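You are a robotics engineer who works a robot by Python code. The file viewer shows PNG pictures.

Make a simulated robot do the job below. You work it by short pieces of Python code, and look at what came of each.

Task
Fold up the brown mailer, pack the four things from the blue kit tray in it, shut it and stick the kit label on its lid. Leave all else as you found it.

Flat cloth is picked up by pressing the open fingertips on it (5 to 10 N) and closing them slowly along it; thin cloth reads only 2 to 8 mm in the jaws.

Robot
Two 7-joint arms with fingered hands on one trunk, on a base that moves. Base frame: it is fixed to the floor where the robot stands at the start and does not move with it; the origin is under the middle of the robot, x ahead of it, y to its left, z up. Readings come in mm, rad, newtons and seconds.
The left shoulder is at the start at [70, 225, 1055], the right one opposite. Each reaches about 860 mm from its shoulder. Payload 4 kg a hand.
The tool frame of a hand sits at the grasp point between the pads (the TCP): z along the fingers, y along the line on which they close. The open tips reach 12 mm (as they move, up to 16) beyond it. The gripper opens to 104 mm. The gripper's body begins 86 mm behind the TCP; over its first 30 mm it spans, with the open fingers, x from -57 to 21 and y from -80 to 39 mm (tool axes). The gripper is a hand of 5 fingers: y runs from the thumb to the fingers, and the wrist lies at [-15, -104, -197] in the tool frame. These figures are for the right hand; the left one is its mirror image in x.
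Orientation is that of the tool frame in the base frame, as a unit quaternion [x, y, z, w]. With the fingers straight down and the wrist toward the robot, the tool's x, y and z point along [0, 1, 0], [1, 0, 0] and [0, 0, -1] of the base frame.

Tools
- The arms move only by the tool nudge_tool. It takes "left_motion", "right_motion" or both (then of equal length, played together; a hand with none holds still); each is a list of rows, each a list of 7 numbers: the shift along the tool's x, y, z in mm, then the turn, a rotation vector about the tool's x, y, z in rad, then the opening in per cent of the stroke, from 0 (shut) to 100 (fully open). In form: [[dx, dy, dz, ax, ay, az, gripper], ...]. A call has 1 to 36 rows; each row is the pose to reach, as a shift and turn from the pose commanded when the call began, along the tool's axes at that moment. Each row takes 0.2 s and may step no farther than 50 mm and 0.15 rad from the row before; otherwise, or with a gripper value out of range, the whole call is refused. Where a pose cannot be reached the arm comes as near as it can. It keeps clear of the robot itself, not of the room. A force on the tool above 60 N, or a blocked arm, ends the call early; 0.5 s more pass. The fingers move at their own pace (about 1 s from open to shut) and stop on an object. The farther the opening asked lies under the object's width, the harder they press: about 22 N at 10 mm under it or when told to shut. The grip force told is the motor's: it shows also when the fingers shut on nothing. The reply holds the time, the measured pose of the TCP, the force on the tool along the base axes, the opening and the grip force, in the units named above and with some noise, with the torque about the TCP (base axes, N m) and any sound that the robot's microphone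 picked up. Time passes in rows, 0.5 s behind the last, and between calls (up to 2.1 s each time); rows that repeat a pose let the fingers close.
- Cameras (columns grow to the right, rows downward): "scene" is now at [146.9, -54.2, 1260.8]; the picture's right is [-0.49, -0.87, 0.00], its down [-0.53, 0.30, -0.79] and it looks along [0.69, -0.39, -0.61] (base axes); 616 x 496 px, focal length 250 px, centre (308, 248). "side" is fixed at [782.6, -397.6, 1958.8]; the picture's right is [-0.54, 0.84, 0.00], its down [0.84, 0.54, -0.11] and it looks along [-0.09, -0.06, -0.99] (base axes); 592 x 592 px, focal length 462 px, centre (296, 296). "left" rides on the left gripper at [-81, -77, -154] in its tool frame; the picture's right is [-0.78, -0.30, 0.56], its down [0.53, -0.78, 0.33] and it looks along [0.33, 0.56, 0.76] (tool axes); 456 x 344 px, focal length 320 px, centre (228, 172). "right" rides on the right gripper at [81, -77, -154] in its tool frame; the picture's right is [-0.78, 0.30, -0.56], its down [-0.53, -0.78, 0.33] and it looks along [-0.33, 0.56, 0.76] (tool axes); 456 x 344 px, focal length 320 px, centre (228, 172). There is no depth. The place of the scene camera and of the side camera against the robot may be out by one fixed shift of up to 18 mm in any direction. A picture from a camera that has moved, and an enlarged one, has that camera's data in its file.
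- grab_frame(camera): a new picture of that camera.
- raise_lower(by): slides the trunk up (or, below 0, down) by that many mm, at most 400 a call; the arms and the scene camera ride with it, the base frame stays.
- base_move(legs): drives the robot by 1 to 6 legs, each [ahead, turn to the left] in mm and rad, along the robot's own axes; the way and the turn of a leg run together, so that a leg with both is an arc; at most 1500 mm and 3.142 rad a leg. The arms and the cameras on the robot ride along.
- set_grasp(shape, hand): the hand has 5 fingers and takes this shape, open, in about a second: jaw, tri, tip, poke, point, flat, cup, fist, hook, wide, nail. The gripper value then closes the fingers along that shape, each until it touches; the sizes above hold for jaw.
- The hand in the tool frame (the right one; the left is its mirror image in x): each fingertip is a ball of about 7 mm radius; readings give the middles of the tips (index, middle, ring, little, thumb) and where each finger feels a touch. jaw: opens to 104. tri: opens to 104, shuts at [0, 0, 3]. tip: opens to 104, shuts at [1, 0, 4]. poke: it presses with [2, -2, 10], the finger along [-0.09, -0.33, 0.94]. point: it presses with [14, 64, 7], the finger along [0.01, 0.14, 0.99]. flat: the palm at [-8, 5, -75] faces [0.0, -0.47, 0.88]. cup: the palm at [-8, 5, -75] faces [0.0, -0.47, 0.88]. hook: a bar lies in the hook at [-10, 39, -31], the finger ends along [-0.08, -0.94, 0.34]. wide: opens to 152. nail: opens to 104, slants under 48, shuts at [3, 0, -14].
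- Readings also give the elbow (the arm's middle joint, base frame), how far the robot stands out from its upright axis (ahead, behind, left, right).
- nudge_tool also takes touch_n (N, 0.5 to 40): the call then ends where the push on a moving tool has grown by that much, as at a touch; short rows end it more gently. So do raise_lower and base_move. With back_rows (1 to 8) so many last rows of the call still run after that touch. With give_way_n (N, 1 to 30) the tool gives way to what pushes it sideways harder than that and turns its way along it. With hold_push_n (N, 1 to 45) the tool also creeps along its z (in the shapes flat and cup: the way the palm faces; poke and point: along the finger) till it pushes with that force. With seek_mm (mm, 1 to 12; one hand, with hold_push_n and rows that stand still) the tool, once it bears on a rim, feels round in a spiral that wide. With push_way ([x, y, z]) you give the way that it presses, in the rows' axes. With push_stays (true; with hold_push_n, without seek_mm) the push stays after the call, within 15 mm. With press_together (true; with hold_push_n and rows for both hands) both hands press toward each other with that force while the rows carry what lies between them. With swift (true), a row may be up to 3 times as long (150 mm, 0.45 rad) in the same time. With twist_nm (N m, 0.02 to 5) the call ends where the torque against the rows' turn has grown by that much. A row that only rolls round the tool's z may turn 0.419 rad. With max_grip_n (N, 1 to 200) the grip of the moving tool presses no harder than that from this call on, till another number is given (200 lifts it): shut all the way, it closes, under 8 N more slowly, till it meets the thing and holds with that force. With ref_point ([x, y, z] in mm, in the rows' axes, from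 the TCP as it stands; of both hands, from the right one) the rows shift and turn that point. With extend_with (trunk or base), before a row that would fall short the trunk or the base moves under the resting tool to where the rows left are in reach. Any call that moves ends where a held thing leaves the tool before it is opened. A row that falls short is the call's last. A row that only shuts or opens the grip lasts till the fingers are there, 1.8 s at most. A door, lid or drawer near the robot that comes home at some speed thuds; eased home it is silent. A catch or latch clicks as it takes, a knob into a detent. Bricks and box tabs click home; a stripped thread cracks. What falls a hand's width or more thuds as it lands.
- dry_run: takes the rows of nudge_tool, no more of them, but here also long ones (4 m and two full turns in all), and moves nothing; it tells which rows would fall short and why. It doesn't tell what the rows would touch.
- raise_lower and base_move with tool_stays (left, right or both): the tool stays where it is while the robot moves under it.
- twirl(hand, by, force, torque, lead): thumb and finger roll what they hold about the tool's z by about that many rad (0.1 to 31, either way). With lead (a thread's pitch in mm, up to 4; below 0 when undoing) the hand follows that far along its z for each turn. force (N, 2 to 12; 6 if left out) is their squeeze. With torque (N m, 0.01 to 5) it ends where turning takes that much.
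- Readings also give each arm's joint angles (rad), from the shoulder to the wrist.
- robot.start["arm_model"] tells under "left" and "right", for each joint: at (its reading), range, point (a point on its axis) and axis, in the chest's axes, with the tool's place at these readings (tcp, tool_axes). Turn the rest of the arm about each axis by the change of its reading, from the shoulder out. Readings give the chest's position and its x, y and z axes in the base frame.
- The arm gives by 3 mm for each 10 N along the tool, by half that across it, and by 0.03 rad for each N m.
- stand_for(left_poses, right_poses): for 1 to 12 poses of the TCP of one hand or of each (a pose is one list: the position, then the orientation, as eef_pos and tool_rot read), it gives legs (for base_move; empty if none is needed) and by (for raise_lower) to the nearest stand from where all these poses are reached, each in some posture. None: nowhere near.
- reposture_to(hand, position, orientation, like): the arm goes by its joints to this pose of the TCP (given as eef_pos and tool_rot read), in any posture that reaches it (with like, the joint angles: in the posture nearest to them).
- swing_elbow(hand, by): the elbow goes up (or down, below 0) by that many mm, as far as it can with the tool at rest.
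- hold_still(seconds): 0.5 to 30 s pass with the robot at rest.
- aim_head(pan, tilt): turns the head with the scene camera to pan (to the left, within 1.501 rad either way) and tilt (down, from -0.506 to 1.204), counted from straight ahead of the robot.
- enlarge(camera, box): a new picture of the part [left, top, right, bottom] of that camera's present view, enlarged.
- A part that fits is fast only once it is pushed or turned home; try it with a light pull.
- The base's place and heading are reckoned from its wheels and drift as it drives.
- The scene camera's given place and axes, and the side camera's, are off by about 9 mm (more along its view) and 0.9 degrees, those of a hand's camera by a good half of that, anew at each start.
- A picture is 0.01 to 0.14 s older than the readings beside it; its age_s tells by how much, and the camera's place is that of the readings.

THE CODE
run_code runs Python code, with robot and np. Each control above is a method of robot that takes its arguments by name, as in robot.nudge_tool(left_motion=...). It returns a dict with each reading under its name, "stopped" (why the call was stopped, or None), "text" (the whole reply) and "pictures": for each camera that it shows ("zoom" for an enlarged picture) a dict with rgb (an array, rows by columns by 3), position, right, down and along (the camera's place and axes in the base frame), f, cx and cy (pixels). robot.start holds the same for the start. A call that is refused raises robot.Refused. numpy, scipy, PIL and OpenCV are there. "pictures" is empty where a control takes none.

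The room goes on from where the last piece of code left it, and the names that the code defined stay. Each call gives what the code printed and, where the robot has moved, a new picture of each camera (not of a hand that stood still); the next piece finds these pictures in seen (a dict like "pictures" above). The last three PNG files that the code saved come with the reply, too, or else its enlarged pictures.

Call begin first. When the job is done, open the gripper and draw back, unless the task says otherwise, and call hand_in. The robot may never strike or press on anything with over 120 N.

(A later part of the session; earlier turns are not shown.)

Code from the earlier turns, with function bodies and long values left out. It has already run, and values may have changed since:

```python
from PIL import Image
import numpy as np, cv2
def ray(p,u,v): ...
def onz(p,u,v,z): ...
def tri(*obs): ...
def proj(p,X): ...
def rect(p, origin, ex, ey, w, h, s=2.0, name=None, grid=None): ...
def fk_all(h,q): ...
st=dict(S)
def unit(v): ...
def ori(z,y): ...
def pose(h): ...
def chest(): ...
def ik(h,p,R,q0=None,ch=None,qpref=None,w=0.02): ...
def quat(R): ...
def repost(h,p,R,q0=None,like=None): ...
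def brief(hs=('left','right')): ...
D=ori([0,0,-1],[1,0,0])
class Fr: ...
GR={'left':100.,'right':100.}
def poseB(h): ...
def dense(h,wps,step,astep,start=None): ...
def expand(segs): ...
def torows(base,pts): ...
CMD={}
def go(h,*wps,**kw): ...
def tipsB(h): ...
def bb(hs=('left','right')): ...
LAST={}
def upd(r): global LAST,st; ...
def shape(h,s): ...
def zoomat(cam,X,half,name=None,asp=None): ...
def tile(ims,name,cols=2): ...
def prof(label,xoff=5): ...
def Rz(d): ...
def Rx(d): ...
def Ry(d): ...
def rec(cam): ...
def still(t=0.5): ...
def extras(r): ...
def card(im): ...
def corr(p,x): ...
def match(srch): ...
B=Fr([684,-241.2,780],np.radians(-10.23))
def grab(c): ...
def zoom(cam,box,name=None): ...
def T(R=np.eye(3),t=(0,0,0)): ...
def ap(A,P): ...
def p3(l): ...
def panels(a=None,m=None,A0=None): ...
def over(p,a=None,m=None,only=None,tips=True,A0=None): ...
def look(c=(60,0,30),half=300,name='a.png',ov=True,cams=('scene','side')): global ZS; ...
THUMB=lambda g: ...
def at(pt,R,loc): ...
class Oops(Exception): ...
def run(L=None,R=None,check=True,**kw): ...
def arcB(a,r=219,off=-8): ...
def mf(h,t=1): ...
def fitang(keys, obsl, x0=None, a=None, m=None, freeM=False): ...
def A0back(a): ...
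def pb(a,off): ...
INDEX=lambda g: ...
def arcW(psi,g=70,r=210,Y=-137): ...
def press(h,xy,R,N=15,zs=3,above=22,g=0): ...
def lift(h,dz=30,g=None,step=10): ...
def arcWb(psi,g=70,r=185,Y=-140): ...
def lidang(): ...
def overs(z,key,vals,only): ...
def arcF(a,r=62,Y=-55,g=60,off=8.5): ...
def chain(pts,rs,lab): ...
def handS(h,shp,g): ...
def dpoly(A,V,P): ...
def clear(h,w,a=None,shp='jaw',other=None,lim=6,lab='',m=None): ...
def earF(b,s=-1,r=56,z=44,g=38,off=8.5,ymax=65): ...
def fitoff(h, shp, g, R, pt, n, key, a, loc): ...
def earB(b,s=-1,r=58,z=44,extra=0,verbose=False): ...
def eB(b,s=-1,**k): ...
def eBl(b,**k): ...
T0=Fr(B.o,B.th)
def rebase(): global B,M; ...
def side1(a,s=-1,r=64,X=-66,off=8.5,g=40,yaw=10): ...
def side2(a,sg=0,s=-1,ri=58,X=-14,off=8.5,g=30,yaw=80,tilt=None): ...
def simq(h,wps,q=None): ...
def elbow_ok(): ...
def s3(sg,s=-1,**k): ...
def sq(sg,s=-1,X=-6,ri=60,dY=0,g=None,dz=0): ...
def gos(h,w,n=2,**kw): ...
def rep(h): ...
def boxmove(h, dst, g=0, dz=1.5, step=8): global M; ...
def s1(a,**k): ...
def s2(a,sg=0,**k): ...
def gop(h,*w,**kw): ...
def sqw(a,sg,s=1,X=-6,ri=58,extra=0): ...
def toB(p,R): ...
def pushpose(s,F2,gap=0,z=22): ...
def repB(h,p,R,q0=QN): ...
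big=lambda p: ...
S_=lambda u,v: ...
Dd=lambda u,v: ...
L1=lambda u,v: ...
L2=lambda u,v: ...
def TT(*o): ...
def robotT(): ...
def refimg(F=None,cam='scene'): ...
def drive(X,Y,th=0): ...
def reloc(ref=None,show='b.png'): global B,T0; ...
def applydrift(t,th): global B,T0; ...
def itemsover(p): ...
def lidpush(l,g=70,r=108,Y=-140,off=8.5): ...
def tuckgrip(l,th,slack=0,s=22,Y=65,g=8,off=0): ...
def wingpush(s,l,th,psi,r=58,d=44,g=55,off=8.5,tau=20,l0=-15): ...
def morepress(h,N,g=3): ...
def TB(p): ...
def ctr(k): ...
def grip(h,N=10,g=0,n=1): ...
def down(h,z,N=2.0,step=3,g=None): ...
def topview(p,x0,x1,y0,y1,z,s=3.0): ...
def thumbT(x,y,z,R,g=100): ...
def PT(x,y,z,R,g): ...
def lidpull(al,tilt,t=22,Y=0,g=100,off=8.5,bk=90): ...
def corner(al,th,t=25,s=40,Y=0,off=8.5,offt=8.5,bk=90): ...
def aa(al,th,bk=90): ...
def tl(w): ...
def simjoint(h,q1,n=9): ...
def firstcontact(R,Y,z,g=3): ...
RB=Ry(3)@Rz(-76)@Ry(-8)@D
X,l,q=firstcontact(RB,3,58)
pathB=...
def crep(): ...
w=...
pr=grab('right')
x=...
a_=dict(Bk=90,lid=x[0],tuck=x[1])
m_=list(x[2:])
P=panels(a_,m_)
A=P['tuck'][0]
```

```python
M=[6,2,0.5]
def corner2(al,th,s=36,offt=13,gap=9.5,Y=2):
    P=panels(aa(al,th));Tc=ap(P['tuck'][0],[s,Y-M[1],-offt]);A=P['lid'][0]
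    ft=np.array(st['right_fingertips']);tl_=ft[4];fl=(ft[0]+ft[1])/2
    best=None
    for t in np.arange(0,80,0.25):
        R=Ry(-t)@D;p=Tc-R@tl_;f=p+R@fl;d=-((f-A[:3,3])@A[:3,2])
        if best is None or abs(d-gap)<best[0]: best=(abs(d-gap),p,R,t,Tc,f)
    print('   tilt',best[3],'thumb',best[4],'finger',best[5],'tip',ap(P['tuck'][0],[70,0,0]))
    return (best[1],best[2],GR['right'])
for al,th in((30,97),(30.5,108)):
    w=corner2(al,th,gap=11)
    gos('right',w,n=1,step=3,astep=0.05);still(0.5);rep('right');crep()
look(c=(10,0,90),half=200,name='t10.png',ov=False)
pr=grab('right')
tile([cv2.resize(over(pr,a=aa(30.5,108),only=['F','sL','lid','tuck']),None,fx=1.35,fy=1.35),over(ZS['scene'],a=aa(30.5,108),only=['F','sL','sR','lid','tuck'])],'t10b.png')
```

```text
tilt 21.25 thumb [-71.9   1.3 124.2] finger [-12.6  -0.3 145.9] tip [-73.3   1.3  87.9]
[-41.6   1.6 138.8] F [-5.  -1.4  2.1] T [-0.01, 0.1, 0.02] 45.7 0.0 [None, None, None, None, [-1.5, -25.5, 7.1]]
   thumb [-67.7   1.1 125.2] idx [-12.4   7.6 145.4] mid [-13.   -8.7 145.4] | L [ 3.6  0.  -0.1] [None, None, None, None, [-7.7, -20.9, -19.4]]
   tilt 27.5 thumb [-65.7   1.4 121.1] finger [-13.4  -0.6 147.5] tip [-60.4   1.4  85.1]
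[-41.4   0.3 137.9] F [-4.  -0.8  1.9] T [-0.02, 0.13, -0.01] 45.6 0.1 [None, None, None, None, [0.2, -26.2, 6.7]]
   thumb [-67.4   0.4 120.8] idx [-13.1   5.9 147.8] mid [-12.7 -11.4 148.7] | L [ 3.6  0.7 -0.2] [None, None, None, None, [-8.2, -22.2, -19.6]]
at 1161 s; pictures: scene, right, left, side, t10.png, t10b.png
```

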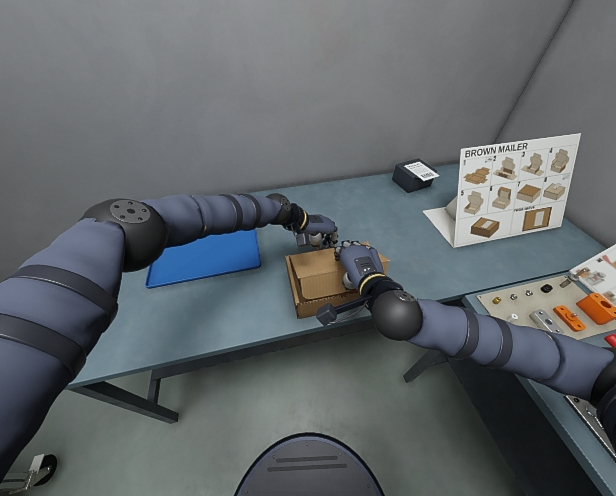

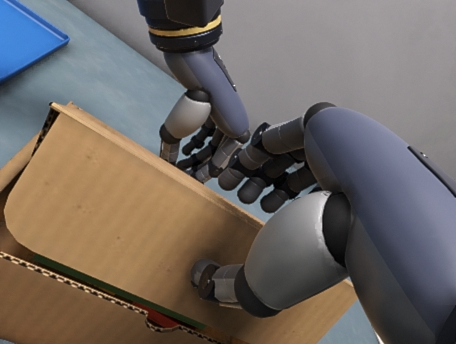

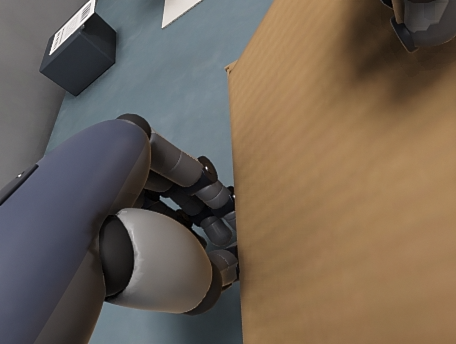

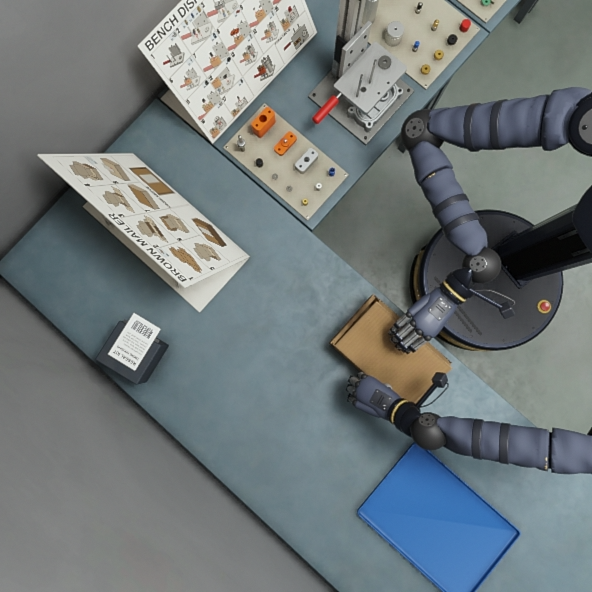

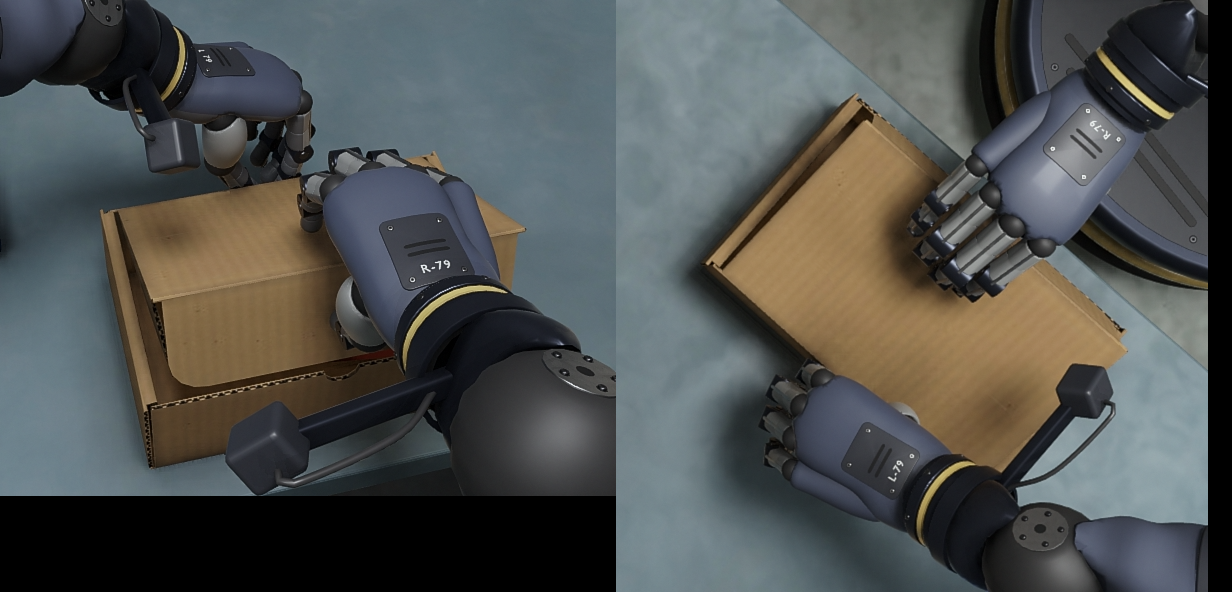

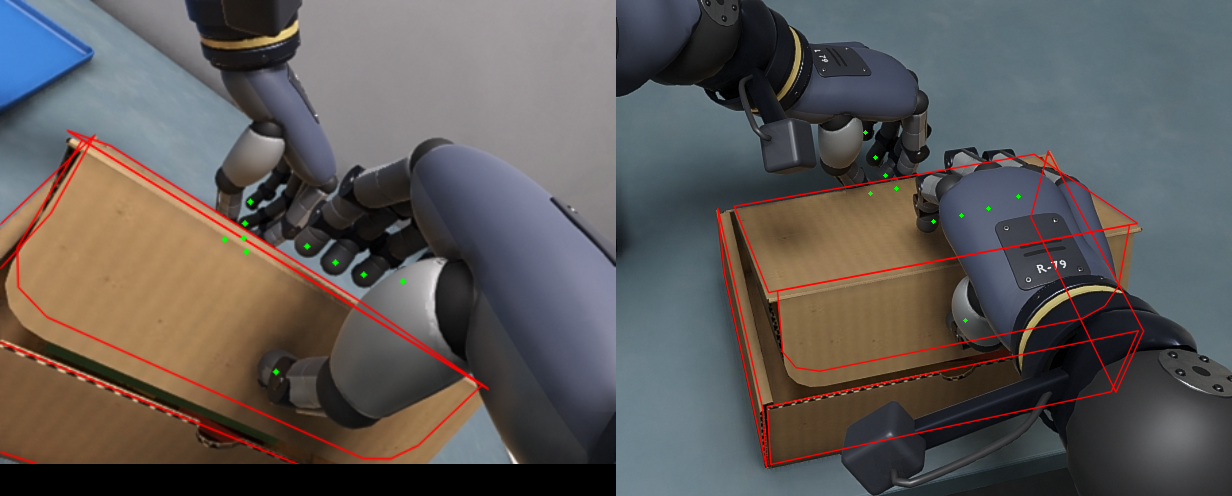

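```python
H=ap(panels(aa(30,100))['lid'][0],[0,0,0]);print(H)
def abouth(w,dal):
    Q=Ry(-dal);return (H+Q@(w[0]-H),Q@w[1],w[2])
p,R=CMD['right'];w0=(p+[3,0,-0.5],R,GR['right'])
print('thumb path',[ (abouth(w0,d)[0]+abouth(w0,d)[1]@np.array(st['right_fingertips'][4])).round(1).tolist() for d in(0,4,8,11)])
go('right',w0,step=2,cmd=True);rep('right');crep()
for d in (3,6):
    gos('right',abouth(w0,d),n=1,step=3,cmd=True);rep('right');crep()
look(c=(10,0,90),half=200,name='t11.png',ov=False)
```

```text
[84.   2.7 77.3]
thumb path [[-64.4, 1.8, 120.1], [-67.0, 1.8, 109.6], [-68.9, 1.8, 99.0], [-69.8, 1.8, 91.0]]
[-38.6   0.5 138.2] F [-5.7 -1.3  2.5] T [-0.04, 0.1, 0.01] 46.4 0.0 [None, None, None, None, [0.0, -27.2, 6.9]]
   thumb [-64.6   0.7 121.2] idx [-10.3   6.2 148.1] mid [ -9.9 -11.1 148.9] | L [ 3.2  0.3 -0.4] [None, None, None, None, [-8.0, -20.4, -19.4]]
[-41.8   2.2 131.3] F [-3.9 -1.1  1.8] T [-0.04, 0.13, 0.03] 46.0 0.1 [None, None, None, None, [0.1, -26.9, 6.4]]
   thumb [-66.8   2.3 112.8] idx [-14.1   7.9 142.9] mid [-13.8  -9.4 143.7] | L [ 2.9  0.2 -0.6] [None, None, None, None, [-8.2, -20.9, -19.2]]
[-44.3   3.1 123.7] F [-3.8 -1.1  1.6] T [0.0, 0.11, 0.04] 45.8 0.1 [None, None, None, None, [0.6, -25.8, 7.1]]
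   thumb [-68.3   3.2 103.9] idx [-17.2   8.8 136.6] mid [-16.9  -8.5 137.5] | L [3.8 1.6 0.4] [None, None, None, None, [-8.0, -20.6, -19.1]]
at 1164 s; pictures: scene, right, left, side, t11.png
```

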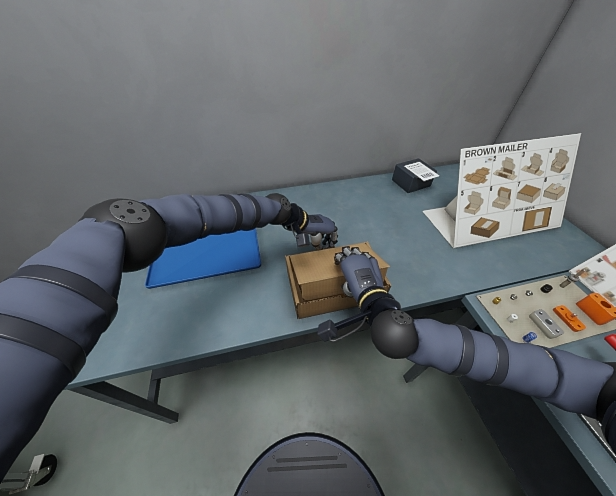

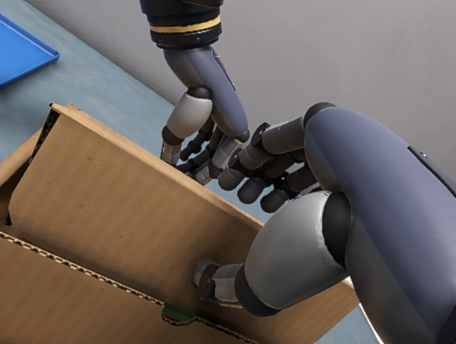

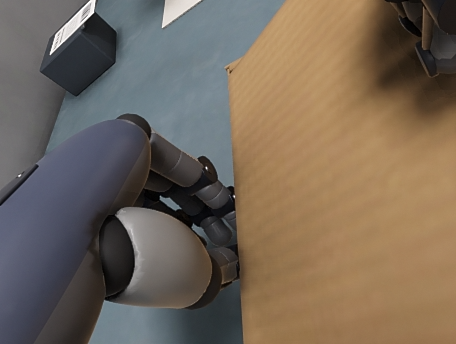

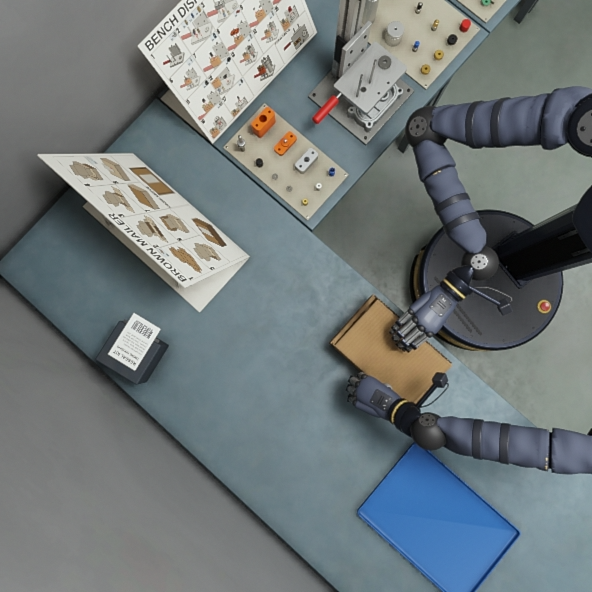

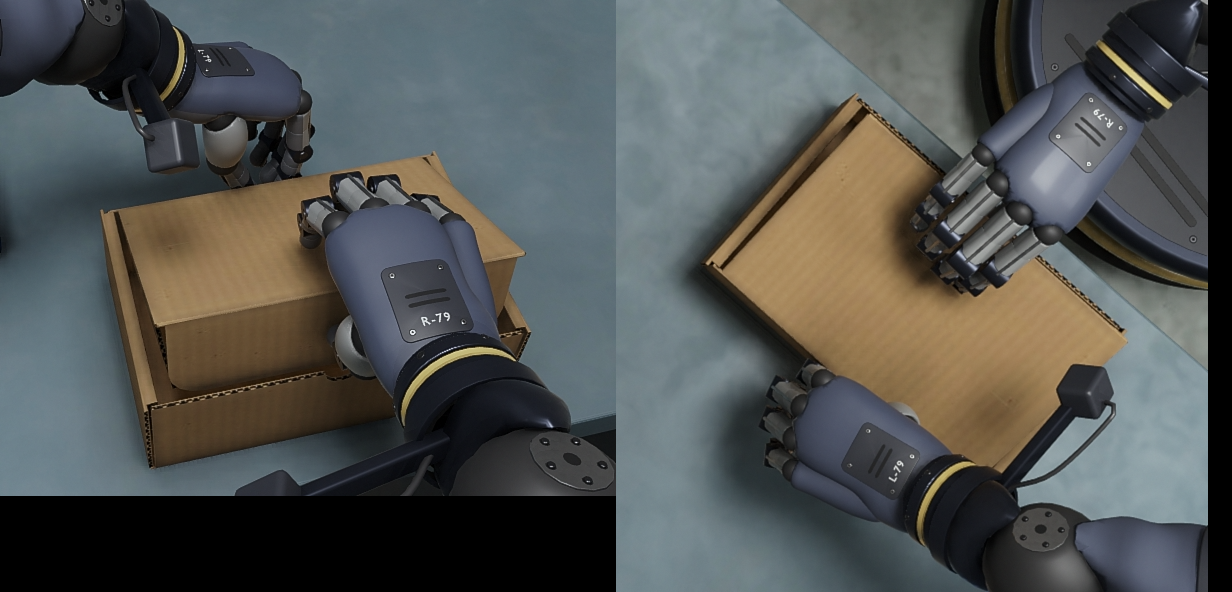

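```python
gos('right',abouth(w0,10),n=1,step=3,cmd=True);rep('right');crep()
p,R=CMD['right'];ft=np.array(st['right_fingertips']);Tc=p+R@ft[4]
Q=Ry(8);w1=(Tc+Q@(p-Tc),Q@R,GR['right'])
gos('right',w1,n=1,step=3,astep=0.04,cmd=True);rep('right');crep();print(tl(w1))
p,R=CMD['right'];Fc=p+R@((ft[0]+ft[1])/2)
R2=Ry(-14)@D;g2=70
w2=(at(Fc,R2,[-2.5,7+.52*g2,4]),R2,g2)
gos('right',w2,n=1,step=3,astep=0.04,cmd=True);still(0.6);rep('right');crep()
look(c=(10,0,70),half=200,name='t12.png',ov=False)
```

```text
[-46.    1.7 115. ] F [-4.1 -0.8  0.9] T [-0.01, 0.12, 0.02] 46.7 0.1 [None, None, None, None, [1.2, -25.3, 6.2]]
   thumb [-68.8   2.6  95.4] idx [-19.9   7.4 129.7] mid [-19.6  -9.9 130.7] | L [3.9 0.5 0.4] [None, None, None, None, [-8.3, -21.1, -20.5]]
[-44.6   1.6 110.8] F [-2.9 -1.4  0.8] T [-0.04, 0.06, 0.02] 46.7 0.1 [None, None, None, None, [0.1, -26.9, 6.3]]
   thumb [-70.8   1.4  92.1] idx [-16.7   7.3 121.9] mid [-16.3 -10.  122.7] | L [3.9 1.6 0.4] [None, None, None, None, [-7.8, -20.7, -19.0]]
29.5
[-57.5   2.7 115. ] F [ 0.3 -0.5  0.5] T [-0.02, 0.01, -0.01] 72.7 0.0 None
   thumb [-100.2    2.6  100.8] idx [-15.    7.9 122. ] mid [-14.7  -9.  121.7] | L [-0.4 -0.8  0.2] None
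at 1168 s; pictures: scene, right, side, t12.png
```

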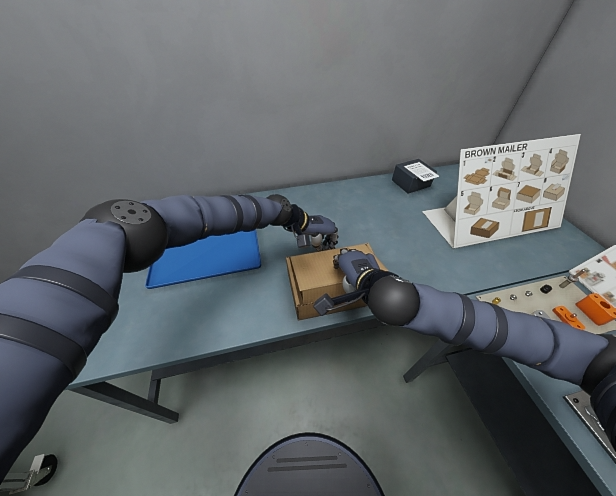

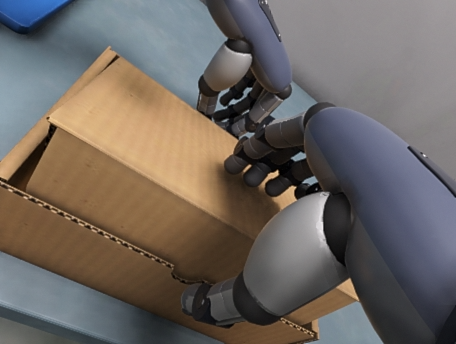

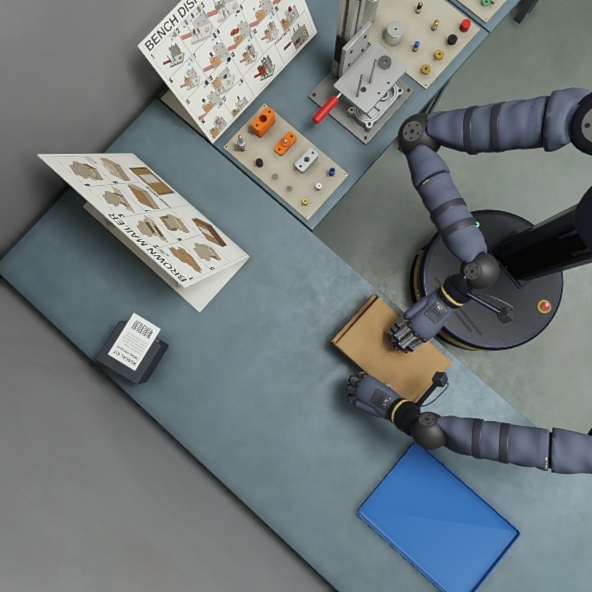

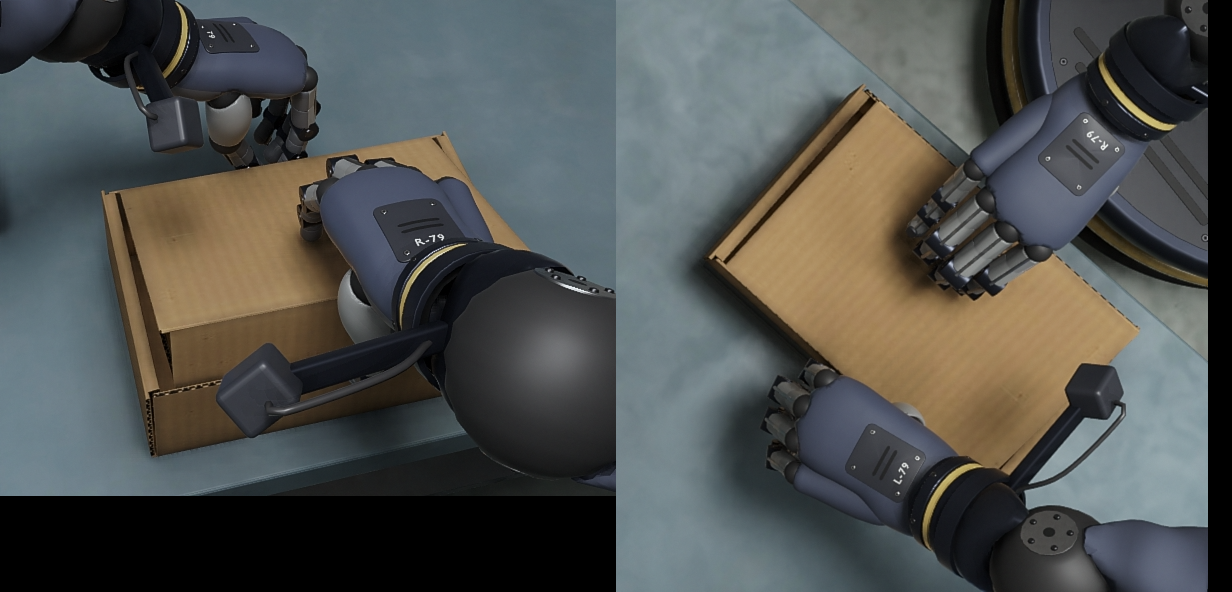

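```python
gop('left',(np.array([108,3,60.]),RB,3),*pathB[::-1][1:],(np.array([-10,255,125.]),Rz(-60)@Ry(-25)@D,3),step=22)
M=[0,1,0]
R2=Ry(-8)@D;g2=70
def fing(x,z,y=8): return (at([x,y,z],R2,[-2.5,7+.52*g2,4]),R2,g2)
gos('right',fing(-25,135),n=1,step=8);gos('right',fing(-38,135),n=1,step=8);rep('right')
r=go('right',fing(-42,112),fing(-45,98),step=3,cmd=True);rep('right');crep()
r=go('right',fing(-45,82),step=2,cmd=True,touch_n=6);rep('right');crep();print(mf('right',0.5))
look(c=(0,0,60),half=200,name='t13.png',ov=False)
```

```text
[-80.5   9.4 133.5] F [0.3 0.7 0.4] T [0.01, 0.0, -0.04] 72.7 0.1 None
[-87.2   9.2  98.9] F [ 1.4 -1.1  3.2] T [-0.03, -0.12, 0.01] 72.9 0.1 [None, [-10.5, 44.4, 12.4], None, None, None]
   thumb [-130.     9.    89.7] idx [-44.3  14.7 101.1] mid [-43.  -2. 101.] | L [-0.2 -1.3 -0.3] None
[-87.   10.   81.6] F [ 0.2 -0.1  1.1] T [-0.02, -0.06, 0.01] 72.1 0.0 [None, [-8.0, 43.2, 13.4], None, None, None]
   thumb [-129.9   10.    72.4] idx [-44.1  15.5  83.8] mid [-44.9  -0.7  83.1] | L [-0.1  0.7  0.5] None
[-0.2 -0.2  0.6]
at 1180 s; pictures: scene, right, left, side, t13.png
```

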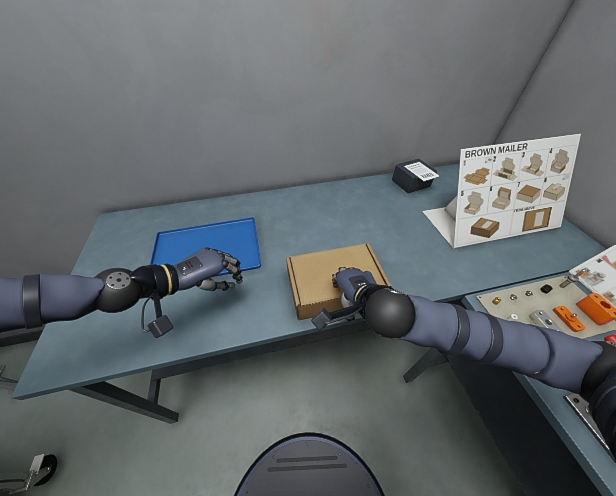

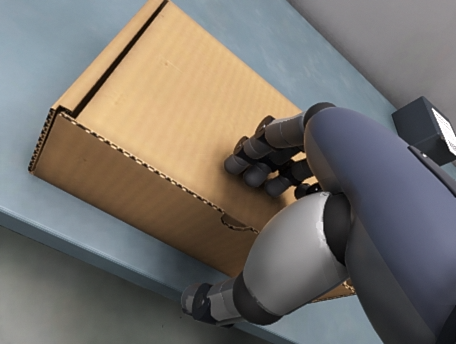

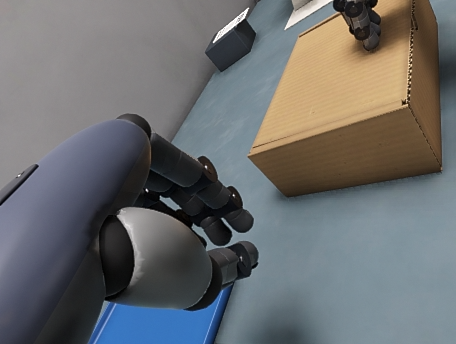

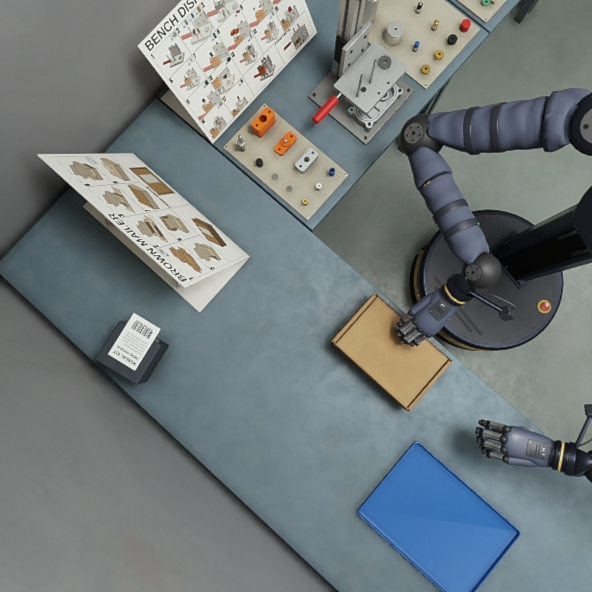

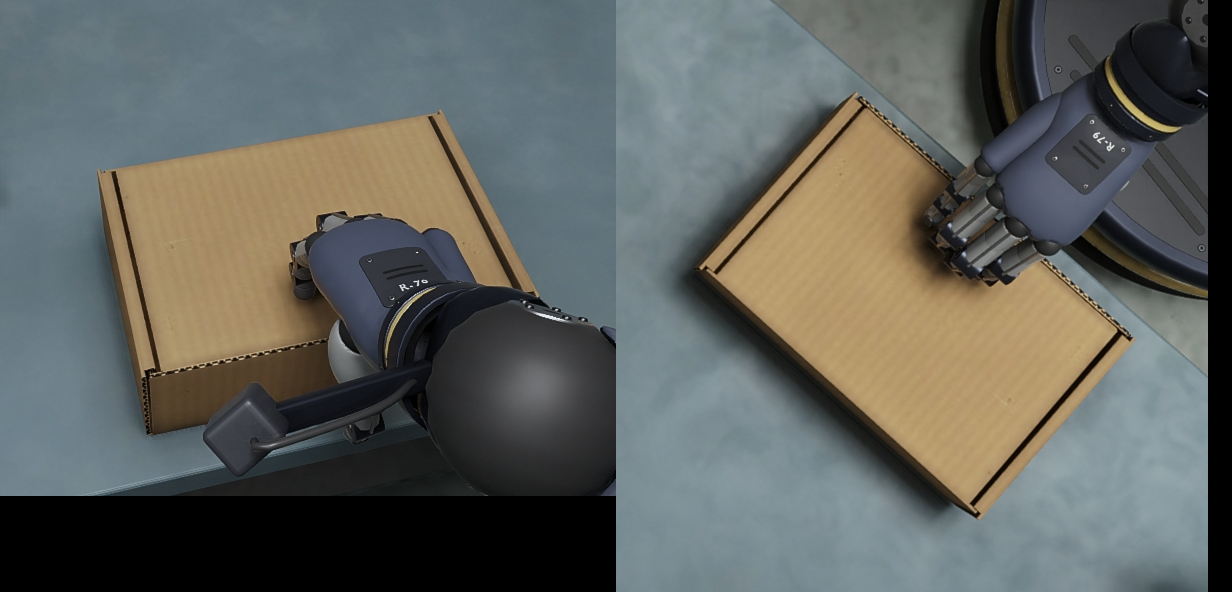

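```python
r=go('right',fing(-45,74),step=1,cmd=True,touch_n=4);rep('right');crep();print(mf('right',0.5));print(r['text'][-400:])
gos('right',fing(-45,100),n=1,step=5);gop('right',(np.array([-60,-130,170.]),Rz(15)@Ry(-10)@D,70),step=25)
still(2)
zl=zoom('left',[230,0,456,210])
look(c=(0,0,60),half=170,name='t14.png',ov=False)
tile([zl['rgb'],grab('right')['rgb']],'t14b.png')
```

```text
>> stopped in row 5 (right hand): the force on the tool changed by as much as was asked; the commanded pose now lies on the row's line, as far along as the tool got
[-87.    9.8  80.1] F [0.5 0.8 0.7] T [-0.01, -0.01, -0.03] 72.6 0.1 [None, [-8.4, 44.2, 11.1], None, None, None]
   thumb [-129.8    9.8   70.7] idx [-44.1  15.3  82.6] mid [-44.   -0.5  82.4] | L [-0.6 -0.6  0.3] None
[0.2 0.4 1.5]
 x, y, heading: [194.2, 60.8, -0.337]
stands out: [550.0, 270.0, 589.0, 504.0]
chest position: [194.6, 60.7, 1208.2]
chest axes: [[0.9434, -0.3316, 0.0001], [0.3316, 0.9434, -0.0001], [-0.0001, 0.0001, 1.0]]
head pan, tilt: [-0.051, 0.85]
stopped in row 5 (right hand): the force on the tool changed by as much as was asked; the commanded pose now lies on the row's line, as far along as the tool got
at 1187 s; pictures: scene, right, side, t14.png, t14b.png
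```

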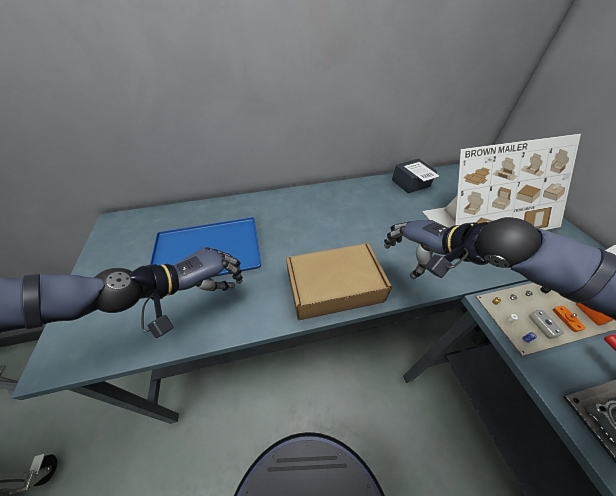

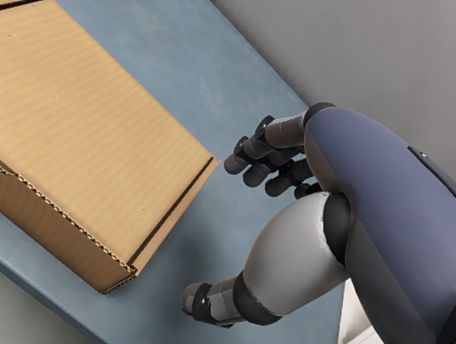

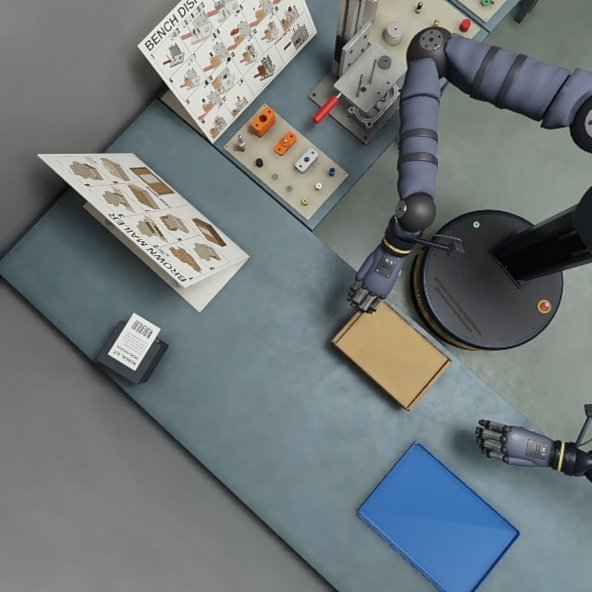

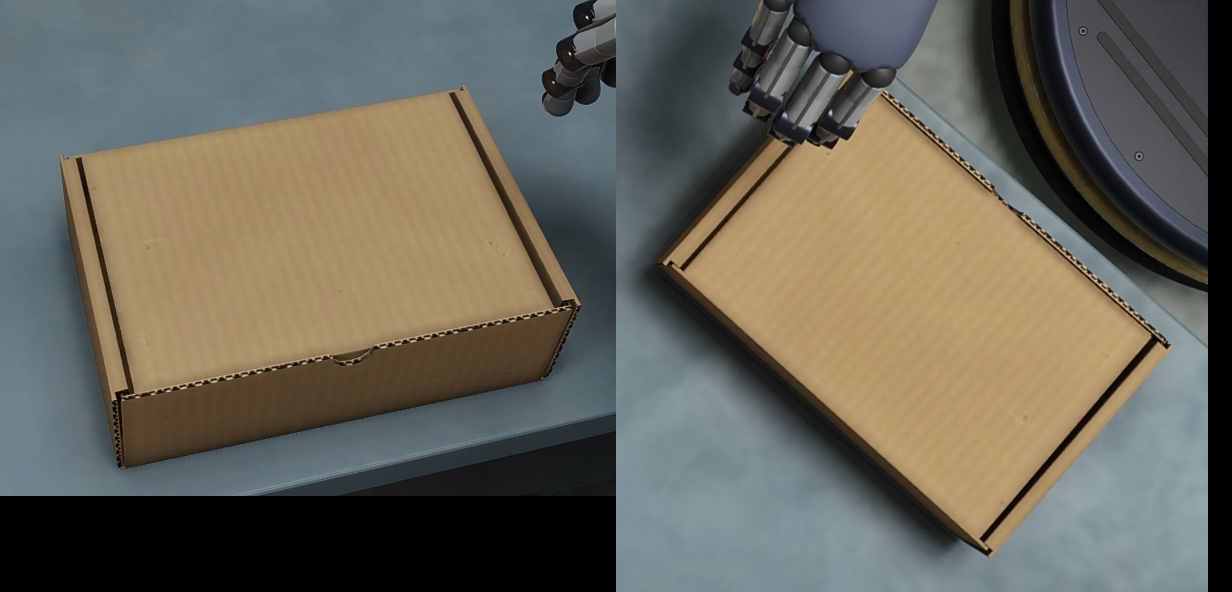

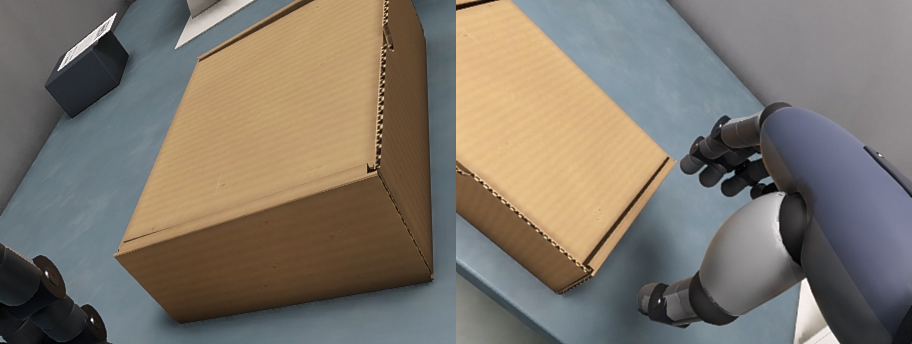

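```python
gop('right',(np.array([-120,-100,150.]),Rz(15)@Ry(-10)@D,70),step=30)
z1=zoom('scene',[455,170,575,250]);z2=zoom('scene',[380,145,455,205]);z3=zoom('side',[85,300,185,400]);z4=zoom('scene',[505,175,575,240])
tile([z1['rgb'],z4['rgb'],z2['rgb'],z3['rgb']],'u1.png')
```

```text
at 1188 s; pictures: scene, right, side, u1.png
```

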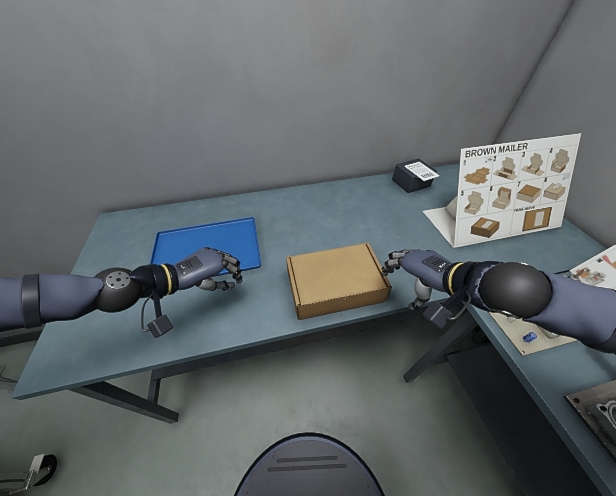

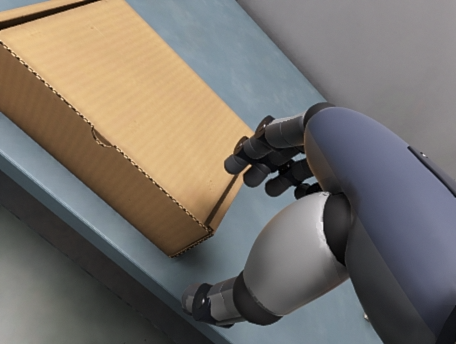

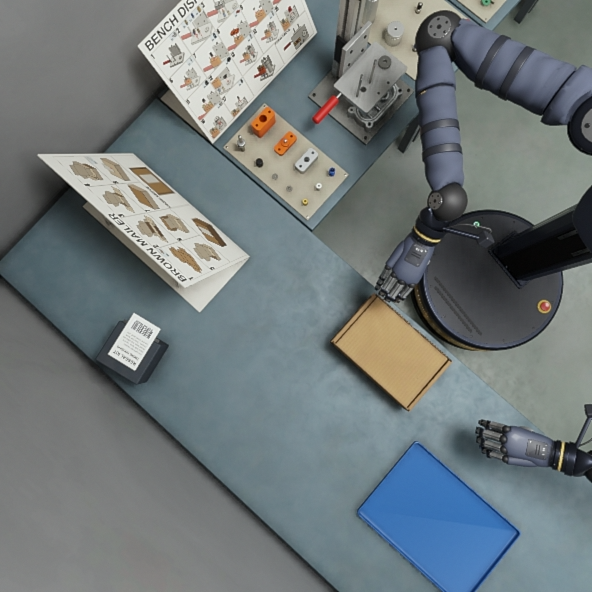

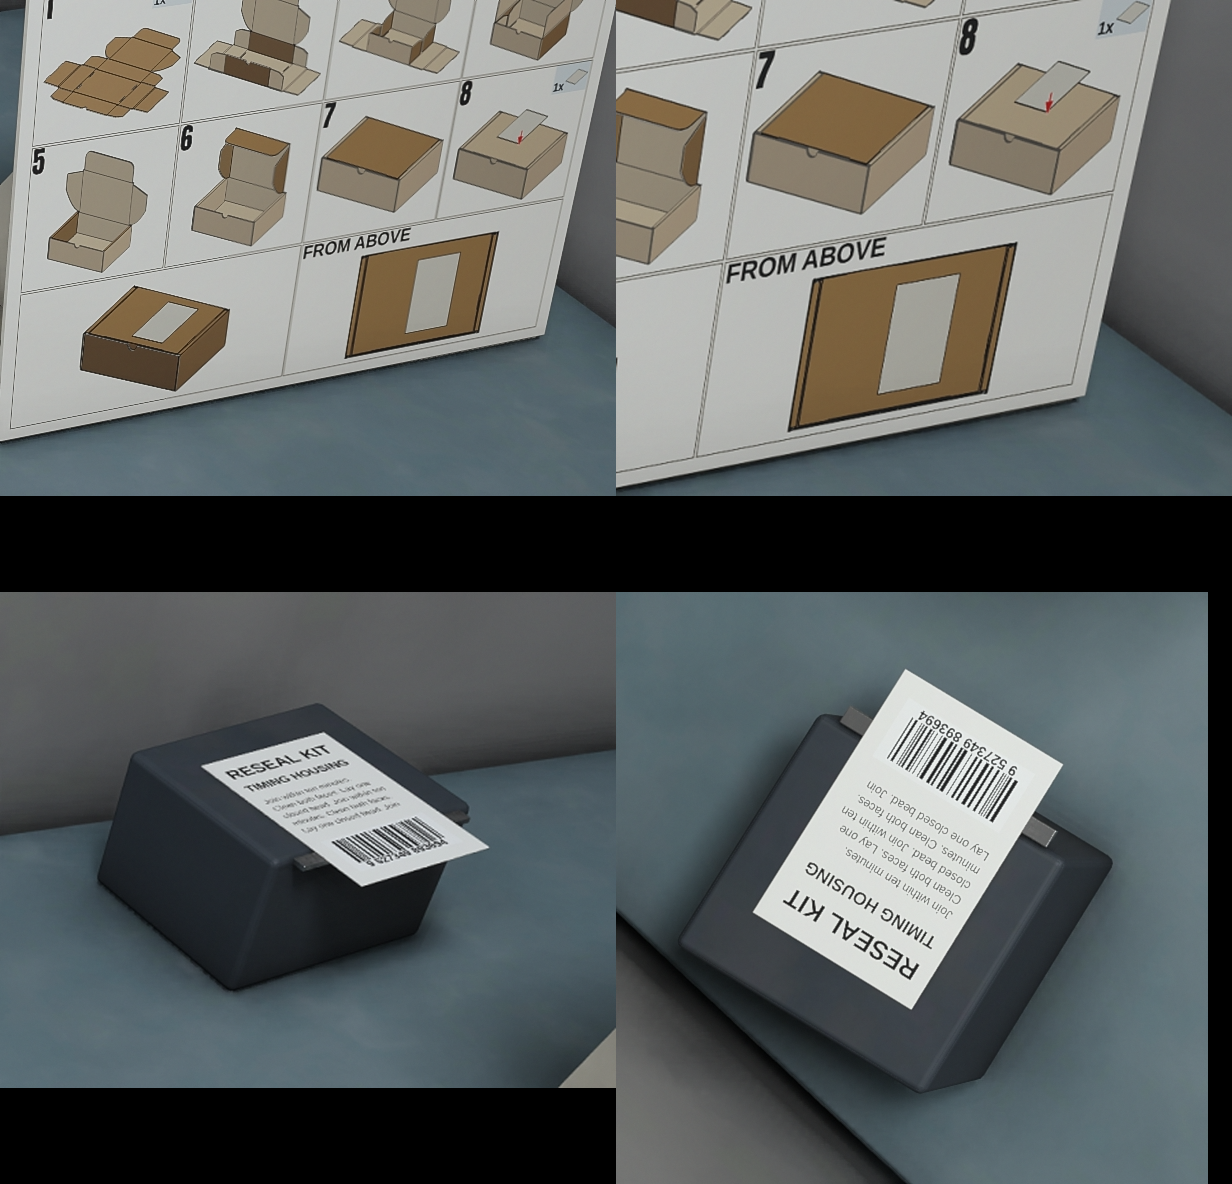

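```python
src=np.float32([[198,280],[400.5,243],[371.5,392.5],[172.5,431]]);dst=np.float32([[79.5,122.8],[79.5,-122.8],[-79.5,-122.8],[-79.5,122.8]])
Hm=cv2.getPerspectiveTransform(src,dst)
lab=cv2.perspectiveTransform(np.float32([[[281,285],[343,273],[324,382],[262,394]]]),Hm)[0];print(lab,lab.mean(0))
S=np.array([[0,-2.5,380],[-2.5,0,260],[0,0,1.]]);im=cv2.warpPerspective(z4['rgb'],S@Hm,(760,520));Image.fromarray(im).save('u2.png')
obs={'far-left':((201,765-592),(912-616,1010-592)),'far-right':((327,732-592),(753-616,912-592)),'near-right':((490,847-592),(906-616,669-592)),'near-left':((362,887-592),(1063-616,764-592))}
LB={}
for k,(a,b) in obs.items():
    X,e=tri((z2,*a),(z3,*b));LB[k]=T0.l(X);print(k,T0.l(X),e)
for k,(a,b) in {'lip-left':((296,858-592),(1056-616,832-592)),'top front-left':((268,861-592),(1058-616,862-592)),'top back-left':((134,754-592),(920-616,1088-592)),'top back-right':((318,705-592),(682-616,942-592)),'top front-right':((467,806-592),(822-616,718-592)),'bottom front-left':((232,990-592),(1112-616,861-592))}.items():
    X,e=tri((z2,*a),(z3,*b));print(k,T0.l(X),e)
print(np.linalg.norm(LB['far-left']-LB['far-right']),np.linalg.norm(LB['far-left']-LB['near-left']),np.linalg.norm(LB['near-left']-LB['near-right']),np.linalg.norm(LB['far-right']-LB['near-right']))
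```

```text
[[ 57.8  18.5]
 [ 58.4 -56.9]
 [-57.5 -58.8]
 [-57.6  17.8]] [  0.3 -19.9]
far-left [ 444.5 -396.2   77.7] [4.2, 4.2]
far-right [ 459.8 -471.6   78.1] [5.3, 5.3]
near-right [ 349.  -495.4   77.4] [4.6, 4.6]
near-left [ 333.4 -421.4   75.9] [4.2, 4.2]
lip-left [ 355.6 -401.4   79.6] [1.8, 1.8]
top front-left [ 364.7 -394.    73.4] [2.1, 2.1]
top back-left [ 465.4 -372.1   74.7] [3.6, 3.6]
top back-right [ 488.9 -484.3   75.5] [4.7, 4.7]
top front-right [ 386.8 -507.2   75. ] [4.8, 4.8]
bottom front-left [ 361.5 -394.6    2.7] [4.3, 4.3]
76.89091069829594 113.90099338130098 75.60169928113987 113.38730375316696
at 1188 s; pictures: u2.png
```

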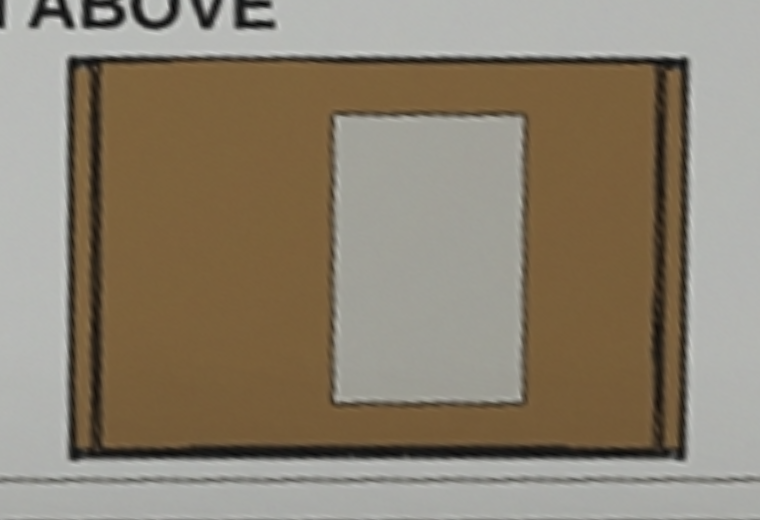

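```python
print('start origin in T0',T0.l([0,0,780]),'T0 heading',np.degrees(T0.th),'robot',robotT())
r=upd(robot.aim_head(pan=-0.6,tilt=1.1));sc=grab('scene')
im=rect(sc,T0.w([350,400,-780]),T0.R@[0,-1,0],T0.R@[-1,0,0],1200,1250,s=0.6);im=np.ascontiguousarray(im)
for x in range(-800,351,100):
    v=int((350-x)*.6);cv2.line(im,(0,v),(12,v),(255,255,0),1);cv2.putText(im,str(x),(14,v+4),0,0.35,(255,255,0),1)
for y in range(-800,401,100):
    u=int((400-y)*.6);cv2.line(im,(u,0),(u,12),(255,255,0),1);cv2.putText(im,str(y),(u-10,24),0,0.35,(255,255,0),1)
Image.fromarray(im).save('u3.png')
print(LAST.get('stands out'),[k for k in st.keys()])
```

```text
start origin in T0 [-714.   114.1    0. ] T0 heading -9.849442061465803 robot (array([-533. ,  207.2]), np.float64(-9.45923563444294))
[550.0, 270.0, 589.0, 609.0] ['stopped', 'text', 'time_s', 'left_eef_pos', 'left_tool_rot', 'left_contact_force', 'left_torque', 'left_opening', 'left_gripper_force', 'left_shape', 'left_fingertips', 'left_joint angles', 'left_elbow', 'right_eef_pos', 'right_tool_rot', 'right_contact_force', 'right_torque', 'right_opening', 'right_gripper_force', 'right_shape', 'right_fingertips', 'right_joint angles', 'right_elbow', 'trunk travel left (down, up)', 'robot x, y, heading', 'stands out', 'chest position', 'chest axes', 'head pan, tilt', 'pictures', 'arm_model', "right joints allow a turn about the tool's z of", 'left_mean force', 'right_mean force', 'stopped in row 8 (right hand)', "left joints allow a turn about the tool's z of", 'right_touch', 'left hand out of reach, approached as far as the arm can', 'left_still pressing with', 'stopped in row 6 (left hand)', 'stopped in row 3 (left hand)', 'left_touch', 'stopped in row 5 (left hand)', 'stopped in row 5 (right hand)', 'right_still pressing with',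 'right hand out of reach, approached as far as the arm can', 'stopped in row 3 (right hand)', 'heard', 'stopped in row 4 (right hand)', 'stopped in row 7 (left hand)', 'stopped in row 4 (left hand)', 'stopped in row 8 (left hand)', 'stopped in row 10 (left hand)', 'stopped in row 9 (left hand)', 'stopped in row 11 (left hand)']
at 1189 s; pictures: scene, side, u3.png
```

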